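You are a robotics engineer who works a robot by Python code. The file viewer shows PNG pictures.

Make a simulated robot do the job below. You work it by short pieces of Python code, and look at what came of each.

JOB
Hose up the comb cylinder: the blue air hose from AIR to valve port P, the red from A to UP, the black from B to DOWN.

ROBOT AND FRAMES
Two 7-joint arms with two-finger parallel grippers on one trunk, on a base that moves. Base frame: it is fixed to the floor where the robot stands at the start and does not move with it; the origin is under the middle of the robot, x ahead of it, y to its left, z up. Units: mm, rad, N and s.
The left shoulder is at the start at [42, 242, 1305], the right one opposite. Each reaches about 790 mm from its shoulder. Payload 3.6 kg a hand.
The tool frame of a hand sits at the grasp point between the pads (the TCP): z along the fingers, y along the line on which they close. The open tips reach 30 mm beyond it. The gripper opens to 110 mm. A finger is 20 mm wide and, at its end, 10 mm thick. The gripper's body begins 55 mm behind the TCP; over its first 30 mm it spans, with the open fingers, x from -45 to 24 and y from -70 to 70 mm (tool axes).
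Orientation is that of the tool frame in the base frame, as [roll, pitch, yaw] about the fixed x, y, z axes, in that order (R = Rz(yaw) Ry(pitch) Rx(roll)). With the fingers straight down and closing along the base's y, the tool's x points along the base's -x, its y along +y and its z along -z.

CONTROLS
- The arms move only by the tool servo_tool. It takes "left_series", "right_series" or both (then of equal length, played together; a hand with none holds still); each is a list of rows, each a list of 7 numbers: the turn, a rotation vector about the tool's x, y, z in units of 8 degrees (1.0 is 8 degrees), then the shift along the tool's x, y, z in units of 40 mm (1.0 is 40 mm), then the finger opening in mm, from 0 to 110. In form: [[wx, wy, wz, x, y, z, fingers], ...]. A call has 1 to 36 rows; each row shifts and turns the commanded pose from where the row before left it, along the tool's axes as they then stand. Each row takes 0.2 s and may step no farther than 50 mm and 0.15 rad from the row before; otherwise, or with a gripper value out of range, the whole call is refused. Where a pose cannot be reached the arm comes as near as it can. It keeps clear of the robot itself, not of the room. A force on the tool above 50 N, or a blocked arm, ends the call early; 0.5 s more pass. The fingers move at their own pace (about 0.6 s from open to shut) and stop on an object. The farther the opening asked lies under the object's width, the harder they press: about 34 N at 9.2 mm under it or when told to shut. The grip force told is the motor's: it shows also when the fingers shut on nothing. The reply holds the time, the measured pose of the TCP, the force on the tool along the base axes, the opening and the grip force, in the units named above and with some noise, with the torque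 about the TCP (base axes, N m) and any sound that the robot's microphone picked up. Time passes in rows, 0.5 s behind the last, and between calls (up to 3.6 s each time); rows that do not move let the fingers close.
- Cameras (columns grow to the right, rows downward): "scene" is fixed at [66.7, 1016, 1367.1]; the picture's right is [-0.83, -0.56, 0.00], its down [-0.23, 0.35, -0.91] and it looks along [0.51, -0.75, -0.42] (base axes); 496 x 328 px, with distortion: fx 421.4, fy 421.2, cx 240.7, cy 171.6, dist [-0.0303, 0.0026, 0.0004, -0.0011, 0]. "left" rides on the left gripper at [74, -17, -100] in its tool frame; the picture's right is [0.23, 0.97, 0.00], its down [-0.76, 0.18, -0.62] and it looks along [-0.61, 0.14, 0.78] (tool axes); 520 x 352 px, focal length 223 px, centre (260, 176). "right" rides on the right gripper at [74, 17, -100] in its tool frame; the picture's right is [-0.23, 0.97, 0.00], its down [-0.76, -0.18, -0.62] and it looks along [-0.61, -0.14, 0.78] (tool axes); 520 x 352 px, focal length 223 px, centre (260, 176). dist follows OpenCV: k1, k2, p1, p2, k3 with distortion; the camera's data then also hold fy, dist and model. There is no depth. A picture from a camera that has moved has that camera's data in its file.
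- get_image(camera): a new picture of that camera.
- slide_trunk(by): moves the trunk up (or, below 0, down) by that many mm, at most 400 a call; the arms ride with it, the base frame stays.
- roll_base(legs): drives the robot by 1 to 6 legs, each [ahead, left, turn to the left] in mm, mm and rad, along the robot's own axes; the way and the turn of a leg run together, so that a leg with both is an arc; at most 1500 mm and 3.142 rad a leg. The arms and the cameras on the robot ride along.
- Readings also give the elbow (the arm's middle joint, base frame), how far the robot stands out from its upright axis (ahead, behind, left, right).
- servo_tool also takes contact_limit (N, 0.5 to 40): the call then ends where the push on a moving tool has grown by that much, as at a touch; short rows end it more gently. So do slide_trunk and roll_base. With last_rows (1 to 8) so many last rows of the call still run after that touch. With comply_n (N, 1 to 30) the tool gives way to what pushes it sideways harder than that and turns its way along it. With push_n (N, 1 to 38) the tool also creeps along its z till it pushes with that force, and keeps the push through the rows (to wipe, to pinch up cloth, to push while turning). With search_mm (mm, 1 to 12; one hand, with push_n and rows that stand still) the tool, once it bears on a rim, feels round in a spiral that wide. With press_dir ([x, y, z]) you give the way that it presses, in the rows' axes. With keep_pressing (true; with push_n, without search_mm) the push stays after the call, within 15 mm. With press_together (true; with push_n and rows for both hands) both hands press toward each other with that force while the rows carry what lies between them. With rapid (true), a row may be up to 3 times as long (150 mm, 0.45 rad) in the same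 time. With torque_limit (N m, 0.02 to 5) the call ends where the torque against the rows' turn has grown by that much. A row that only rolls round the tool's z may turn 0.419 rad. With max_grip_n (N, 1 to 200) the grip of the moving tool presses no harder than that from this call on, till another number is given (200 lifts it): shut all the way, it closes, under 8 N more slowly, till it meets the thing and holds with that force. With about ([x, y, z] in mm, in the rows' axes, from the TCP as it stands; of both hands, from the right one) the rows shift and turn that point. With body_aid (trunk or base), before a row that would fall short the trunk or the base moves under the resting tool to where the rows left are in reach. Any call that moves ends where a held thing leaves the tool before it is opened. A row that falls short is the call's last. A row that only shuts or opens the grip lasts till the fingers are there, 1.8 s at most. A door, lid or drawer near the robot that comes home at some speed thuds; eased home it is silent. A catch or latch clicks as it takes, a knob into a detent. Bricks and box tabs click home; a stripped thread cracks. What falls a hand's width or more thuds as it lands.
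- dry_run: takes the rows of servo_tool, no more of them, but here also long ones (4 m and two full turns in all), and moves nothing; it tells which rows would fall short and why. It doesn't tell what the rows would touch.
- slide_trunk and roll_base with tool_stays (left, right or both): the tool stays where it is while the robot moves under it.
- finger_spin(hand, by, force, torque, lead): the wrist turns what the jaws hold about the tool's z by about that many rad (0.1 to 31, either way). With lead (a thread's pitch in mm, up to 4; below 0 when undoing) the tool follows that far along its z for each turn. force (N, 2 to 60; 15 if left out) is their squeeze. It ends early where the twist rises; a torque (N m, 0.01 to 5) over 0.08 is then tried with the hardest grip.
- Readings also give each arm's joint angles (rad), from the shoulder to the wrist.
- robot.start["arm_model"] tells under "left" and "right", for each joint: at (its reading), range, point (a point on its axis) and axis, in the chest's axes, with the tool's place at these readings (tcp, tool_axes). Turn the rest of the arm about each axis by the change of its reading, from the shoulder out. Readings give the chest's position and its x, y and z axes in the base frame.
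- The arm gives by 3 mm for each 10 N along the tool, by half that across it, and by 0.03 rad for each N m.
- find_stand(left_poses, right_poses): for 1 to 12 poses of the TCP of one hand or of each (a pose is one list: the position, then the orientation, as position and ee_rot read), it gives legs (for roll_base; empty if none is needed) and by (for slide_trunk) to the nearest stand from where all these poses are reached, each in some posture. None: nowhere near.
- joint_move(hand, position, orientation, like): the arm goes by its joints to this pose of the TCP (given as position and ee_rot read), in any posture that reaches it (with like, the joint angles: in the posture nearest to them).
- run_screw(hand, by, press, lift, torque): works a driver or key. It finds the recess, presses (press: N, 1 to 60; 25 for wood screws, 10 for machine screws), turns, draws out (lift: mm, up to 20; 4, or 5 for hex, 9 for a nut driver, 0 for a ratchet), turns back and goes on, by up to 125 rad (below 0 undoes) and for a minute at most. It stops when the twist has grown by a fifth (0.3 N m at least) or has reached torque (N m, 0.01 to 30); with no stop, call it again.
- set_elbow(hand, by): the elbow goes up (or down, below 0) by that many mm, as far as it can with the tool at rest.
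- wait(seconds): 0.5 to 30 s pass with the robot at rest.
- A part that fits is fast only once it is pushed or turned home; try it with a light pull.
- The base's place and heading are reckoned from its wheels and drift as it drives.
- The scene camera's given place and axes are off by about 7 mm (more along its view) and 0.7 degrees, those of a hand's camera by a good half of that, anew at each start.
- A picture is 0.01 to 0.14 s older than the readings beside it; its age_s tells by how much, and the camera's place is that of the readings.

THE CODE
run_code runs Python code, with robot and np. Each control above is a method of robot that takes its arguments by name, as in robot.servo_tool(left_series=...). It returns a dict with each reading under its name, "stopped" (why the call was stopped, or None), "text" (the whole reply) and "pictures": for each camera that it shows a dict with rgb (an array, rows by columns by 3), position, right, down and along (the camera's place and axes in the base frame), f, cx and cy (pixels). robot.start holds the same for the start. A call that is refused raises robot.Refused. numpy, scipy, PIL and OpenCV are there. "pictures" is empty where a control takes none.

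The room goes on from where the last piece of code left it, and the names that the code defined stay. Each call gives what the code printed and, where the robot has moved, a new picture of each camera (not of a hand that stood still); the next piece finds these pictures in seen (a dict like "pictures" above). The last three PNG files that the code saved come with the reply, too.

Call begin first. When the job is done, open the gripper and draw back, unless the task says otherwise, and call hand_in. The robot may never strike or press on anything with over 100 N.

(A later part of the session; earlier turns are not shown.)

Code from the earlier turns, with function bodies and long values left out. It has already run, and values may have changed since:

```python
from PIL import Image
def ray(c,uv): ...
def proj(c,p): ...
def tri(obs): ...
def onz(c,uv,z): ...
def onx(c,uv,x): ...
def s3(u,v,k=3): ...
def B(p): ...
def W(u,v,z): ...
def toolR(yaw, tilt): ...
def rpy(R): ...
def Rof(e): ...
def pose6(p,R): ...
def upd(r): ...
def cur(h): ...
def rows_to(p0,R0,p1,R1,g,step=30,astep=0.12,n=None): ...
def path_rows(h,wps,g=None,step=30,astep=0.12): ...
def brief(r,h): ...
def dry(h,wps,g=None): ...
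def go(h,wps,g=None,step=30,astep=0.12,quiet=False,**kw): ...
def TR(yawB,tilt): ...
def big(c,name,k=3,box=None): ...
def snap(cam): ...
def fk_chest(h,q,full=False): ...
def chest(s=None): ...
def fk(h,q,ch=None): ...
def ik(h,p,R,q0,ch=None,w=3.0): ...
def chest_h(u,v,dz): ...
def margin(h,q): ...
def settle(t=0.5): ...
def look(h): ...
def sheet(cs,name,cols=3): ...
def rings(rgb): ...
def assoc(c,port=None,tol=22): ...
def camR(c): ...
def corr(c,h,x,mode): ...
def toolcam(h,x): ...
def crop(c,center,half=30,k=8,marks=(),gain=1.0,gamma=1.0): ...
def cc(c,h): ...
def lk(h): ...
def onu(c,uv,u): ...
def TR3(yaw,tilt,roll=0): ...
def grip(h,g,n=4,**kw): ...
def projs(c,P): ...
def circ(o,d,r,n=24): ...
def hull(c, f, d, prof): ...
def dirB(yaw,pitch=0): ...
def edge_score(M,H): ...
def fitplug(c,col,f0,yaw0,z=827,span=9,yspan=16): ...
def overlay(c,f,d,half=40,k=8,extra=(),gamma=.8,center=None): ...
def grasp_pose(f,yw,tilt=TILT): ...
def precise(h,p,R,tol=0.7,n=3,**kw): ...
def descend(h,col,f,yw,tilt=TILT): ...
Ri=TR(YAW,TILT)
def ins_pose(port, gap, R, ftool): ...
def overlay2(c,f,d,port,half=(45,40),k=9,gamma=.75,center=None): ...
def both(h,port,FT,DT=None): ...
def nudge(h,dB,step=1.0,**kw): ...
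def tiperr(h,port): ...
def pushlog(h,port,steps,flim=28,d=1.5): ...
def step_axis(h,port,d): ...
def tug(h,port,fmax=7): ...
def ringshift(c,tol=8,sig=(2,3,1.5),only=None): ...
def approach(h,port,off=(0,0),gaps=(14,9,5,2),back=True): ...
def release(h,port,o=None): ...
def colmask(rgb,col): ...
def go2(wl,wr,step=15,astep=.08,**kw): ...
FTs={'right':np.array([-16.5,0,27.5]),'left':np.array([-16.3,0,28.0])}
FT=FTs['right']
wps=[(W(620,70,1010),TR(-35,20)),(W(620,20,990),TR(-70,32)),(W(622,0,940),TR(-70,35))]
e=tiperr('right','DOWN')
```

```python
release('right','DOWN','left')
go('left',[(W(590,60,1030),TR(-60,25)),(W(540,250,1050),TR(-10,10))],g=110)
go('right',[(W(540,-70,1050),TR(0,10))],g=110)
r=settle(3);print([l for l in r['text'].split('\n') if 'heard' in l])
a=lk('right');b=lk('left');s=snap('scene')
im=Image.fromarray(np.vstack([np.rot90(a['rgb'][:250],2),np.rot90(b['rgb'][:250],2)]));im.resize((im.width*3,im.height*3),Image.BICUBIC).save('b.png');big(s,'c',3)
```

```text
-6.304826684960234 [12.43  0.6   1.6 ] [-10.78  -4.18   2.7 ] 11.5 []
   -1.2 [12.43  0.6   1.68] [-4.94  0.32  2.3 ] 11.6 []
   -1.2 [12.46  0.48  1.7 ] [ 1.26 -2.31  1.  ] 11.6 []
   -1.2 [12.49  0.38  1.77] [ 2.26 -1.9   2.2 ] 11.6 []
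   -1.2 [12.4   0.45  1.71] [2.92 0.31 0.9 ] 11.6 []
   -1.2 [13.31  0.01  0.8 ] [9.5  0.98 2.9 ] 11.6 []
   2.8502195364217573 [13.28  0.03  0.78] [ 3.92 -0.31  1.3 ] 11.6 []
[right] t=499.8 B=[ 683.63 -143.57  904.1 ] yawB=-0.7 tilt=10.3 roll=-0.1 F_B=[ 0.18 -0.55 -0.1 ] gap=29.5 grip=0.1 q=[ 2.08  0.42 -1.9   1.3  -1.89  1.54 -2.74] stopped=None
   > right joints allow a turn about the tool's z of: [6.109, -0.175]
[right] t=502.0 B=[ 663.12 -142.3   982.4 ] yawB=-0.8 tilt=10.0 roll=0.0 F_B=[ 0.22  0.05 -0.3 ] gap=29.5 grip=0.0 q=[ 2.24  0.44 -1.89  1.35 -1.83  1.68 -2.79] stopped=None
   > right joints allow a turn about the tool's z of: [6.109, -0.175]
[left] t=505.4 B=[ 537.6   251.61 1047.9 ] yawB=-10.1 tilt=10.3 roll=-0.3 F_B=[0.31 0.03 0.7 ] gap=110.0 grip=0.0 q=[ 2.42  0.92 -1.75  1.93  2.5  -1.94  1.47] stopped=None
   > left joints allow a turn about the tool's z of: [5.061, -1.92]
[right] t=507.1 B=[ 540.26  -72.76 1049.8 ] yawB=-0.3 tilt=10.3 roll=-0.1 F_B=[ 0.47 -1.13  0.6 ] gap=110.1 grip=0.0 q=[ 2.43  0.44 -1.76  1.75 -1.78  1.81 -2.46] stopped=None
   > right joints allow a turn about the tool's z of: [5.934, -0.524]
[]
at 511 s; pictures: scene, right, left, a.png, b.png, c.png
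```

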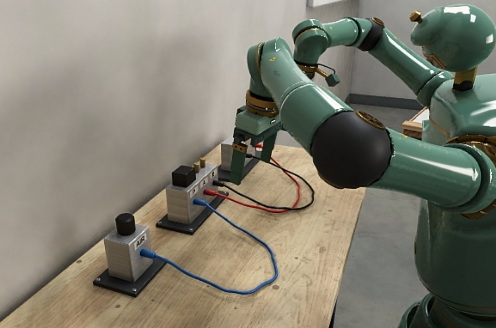

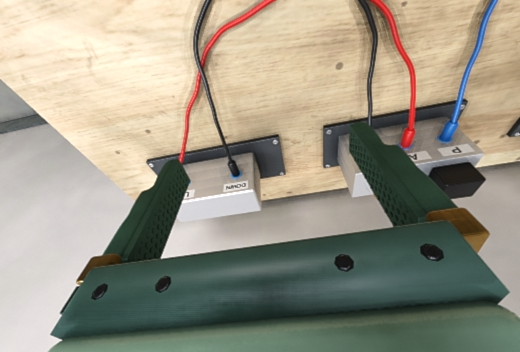

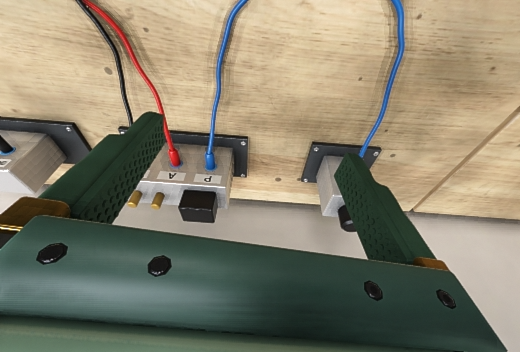

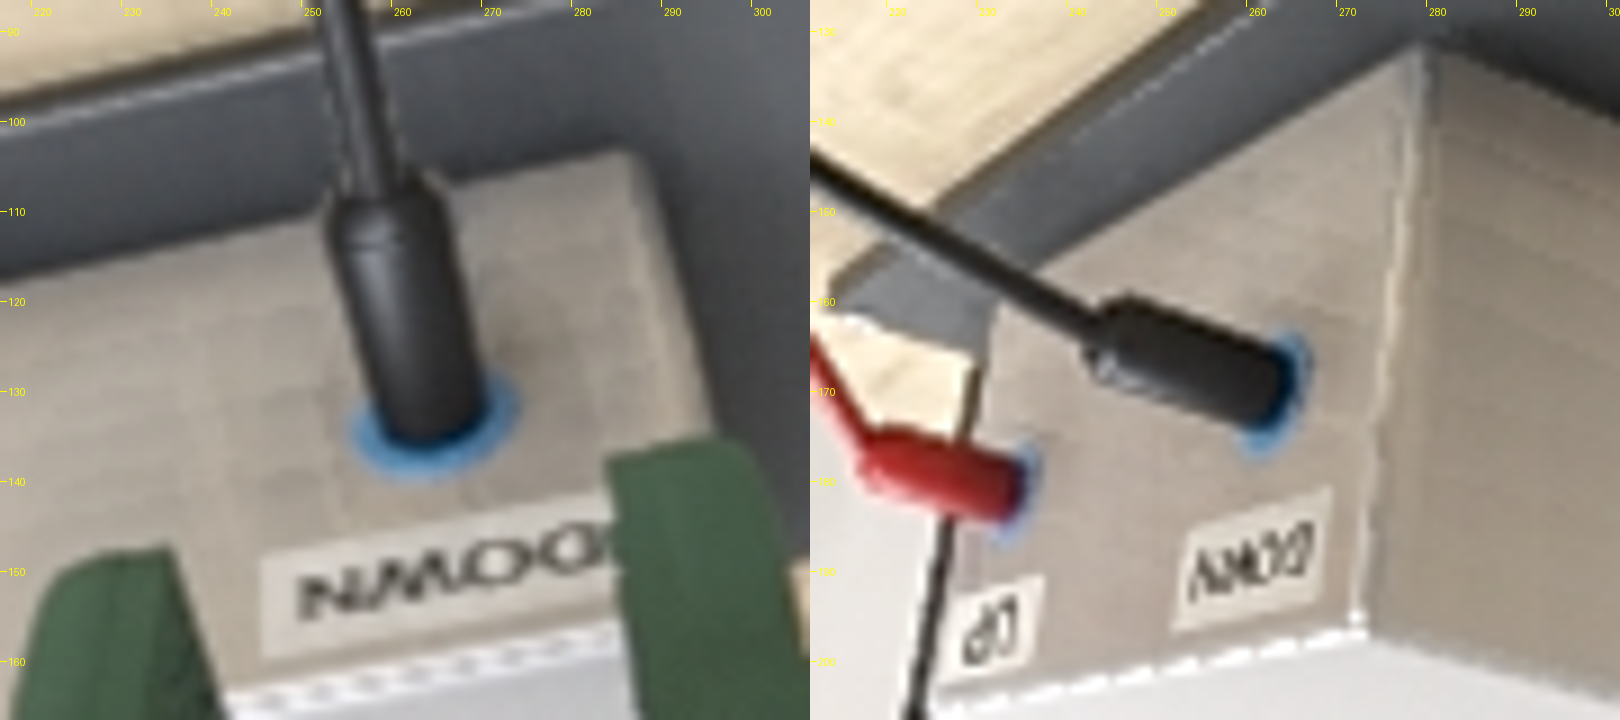

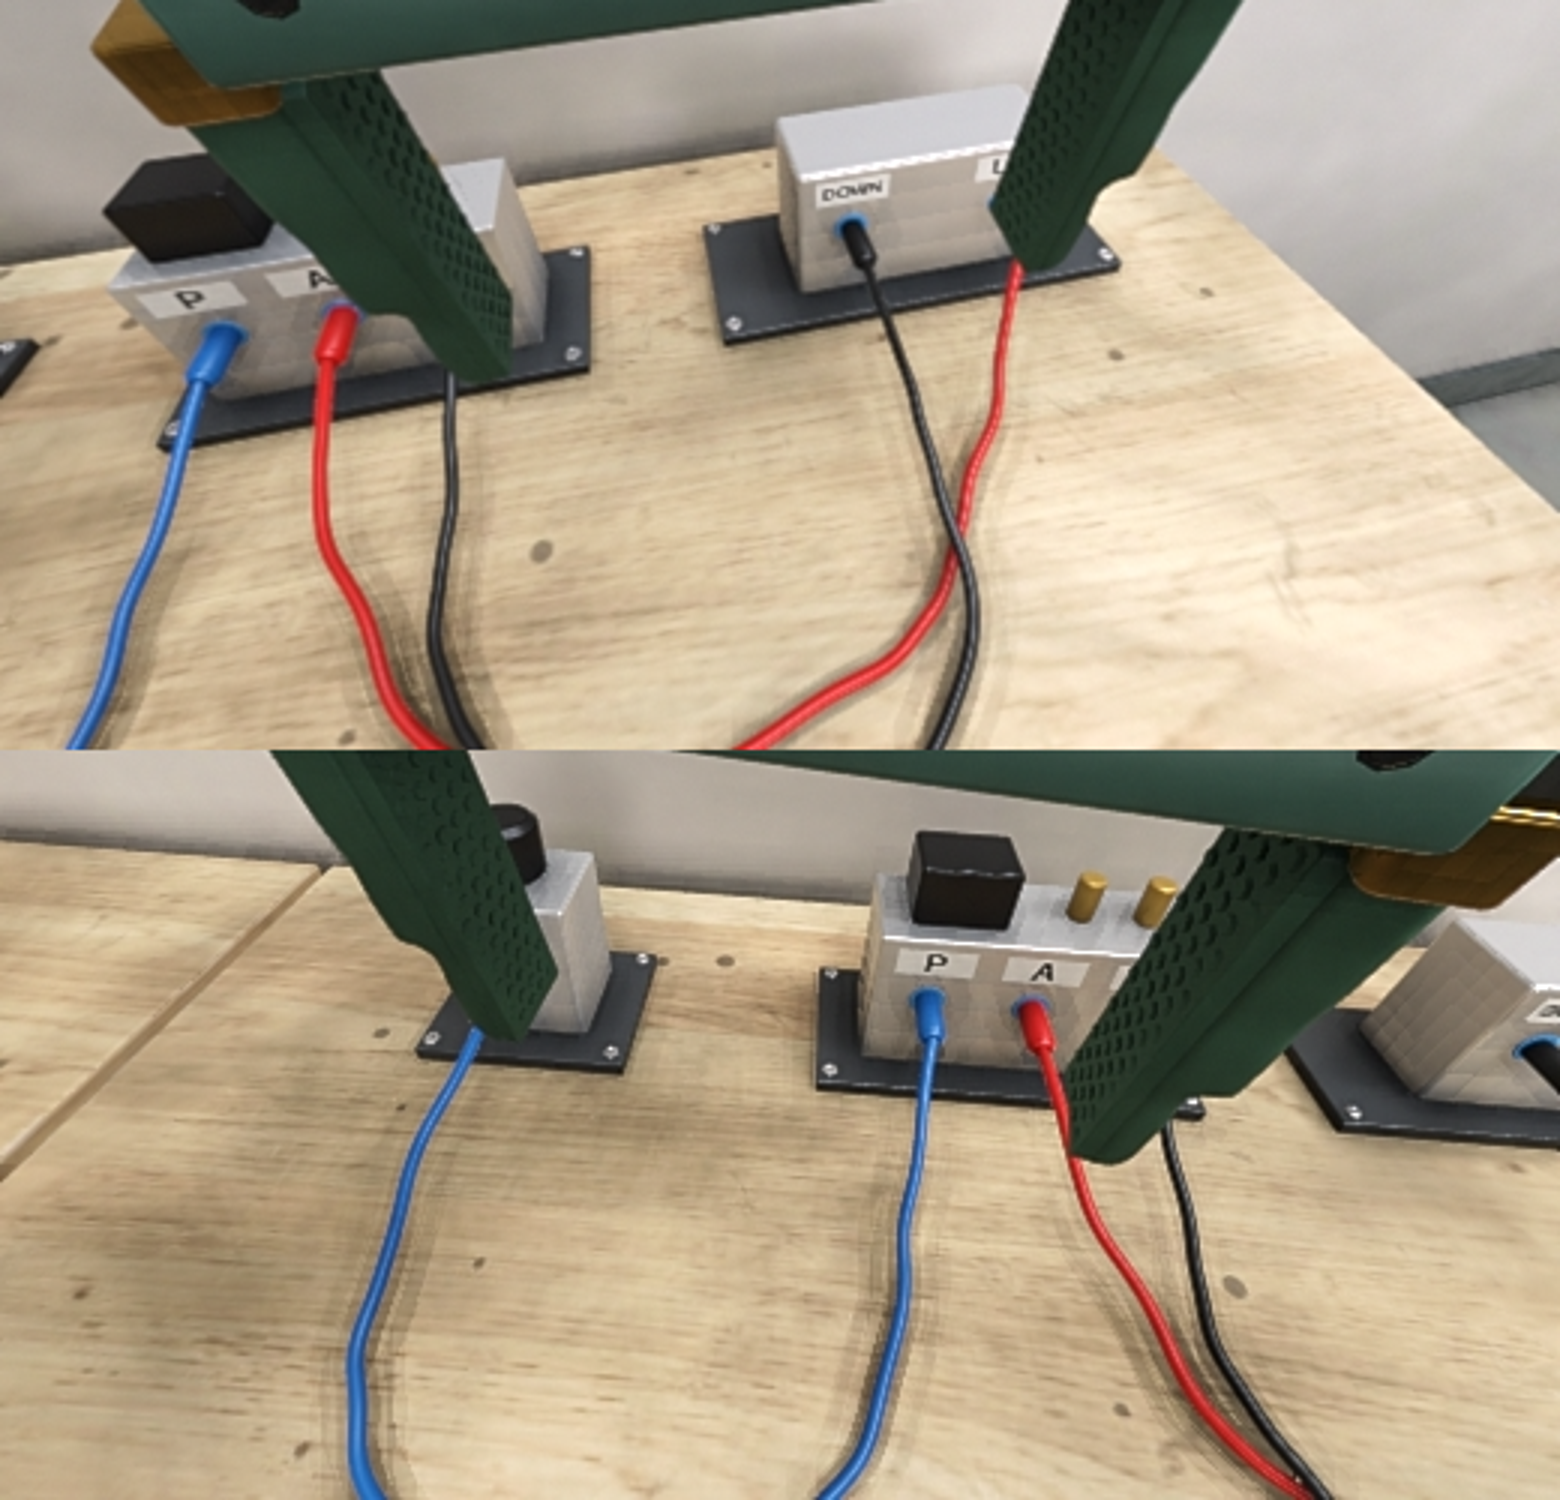

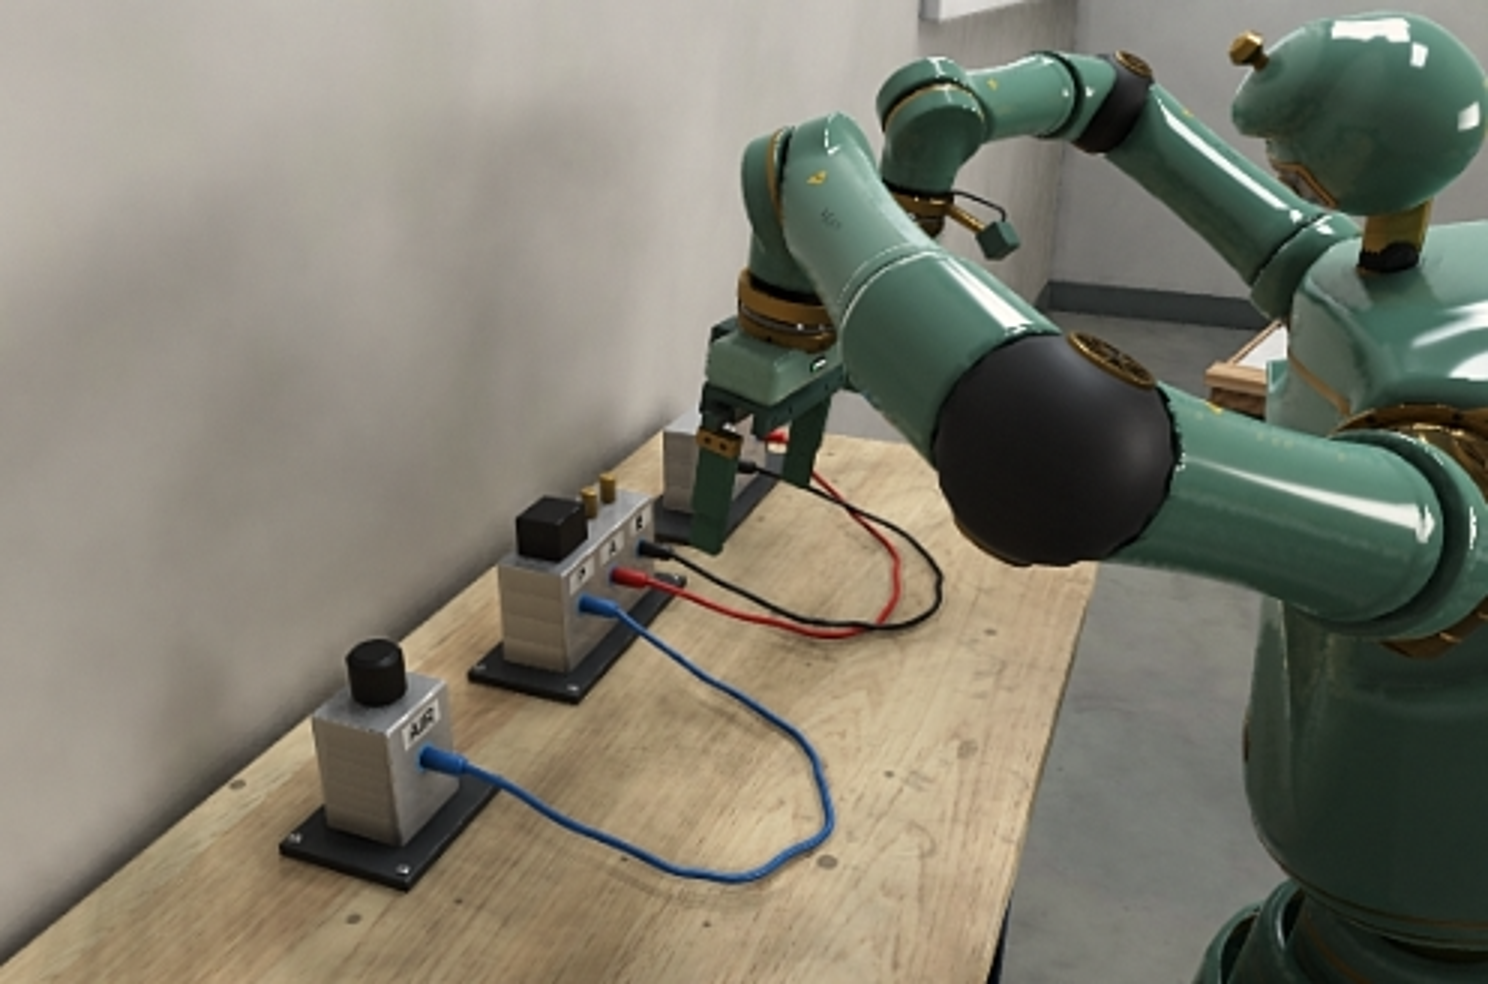

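```python
r=upd(robot.slide_trunk(by=170));brief(r,'left');brief(r,'right')
settle(2);s=snap('scene')
Image.fromarray(crop(s,(205,215),(125,95),5)).save('a.png')
```

```text
[left] t=513.8 B=[ 538.86  249.89 1214.5 ] yawB=-9.9 tilt=10.3 roll=-0.3 F_B=[0.  0.  0.6] gap=110.0 grip=0.0 q=[ 2.18  0.8  -1.76  1.68  2.44 -1.91  1.32] stopped=None
[right] t=513.8 B=[ 540.66  -70.49 1219.5 ] yawB=-0.1 tilt=9.9 roll=-0.1 F_B=[ 0.43  1.95 -0.7 ] gap=110.1 grip=0.1 q=[ 2.25  0.34 -1.86  1.49 -1.73  1.76 -2.62] stopped=None
at 516 s; pictures: scene, right, left, a.png
```

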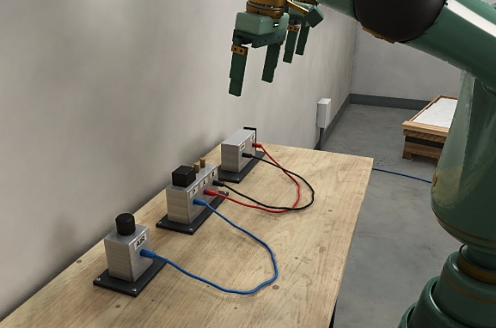

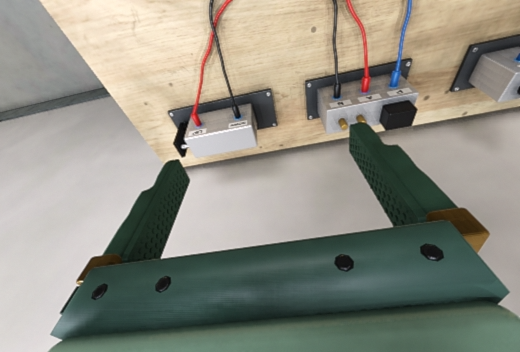

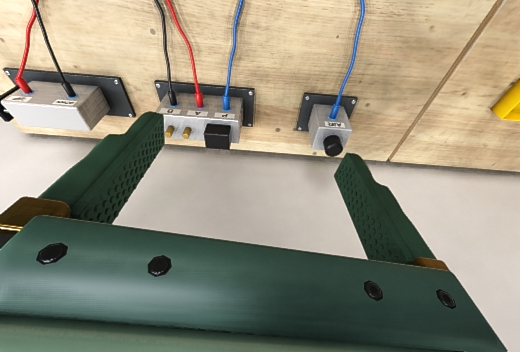

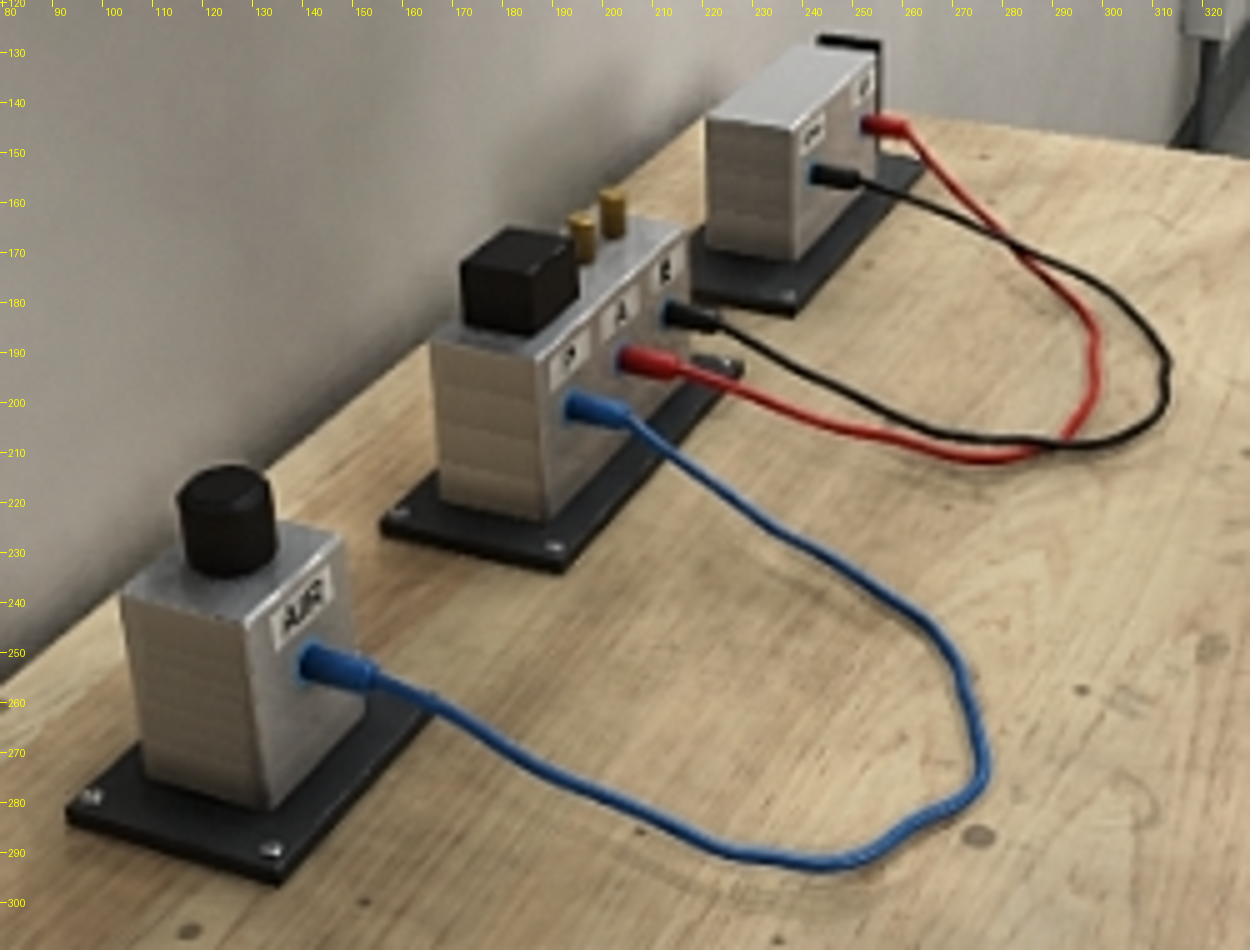

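Request:
hand_in()

```text
Handed in.
```

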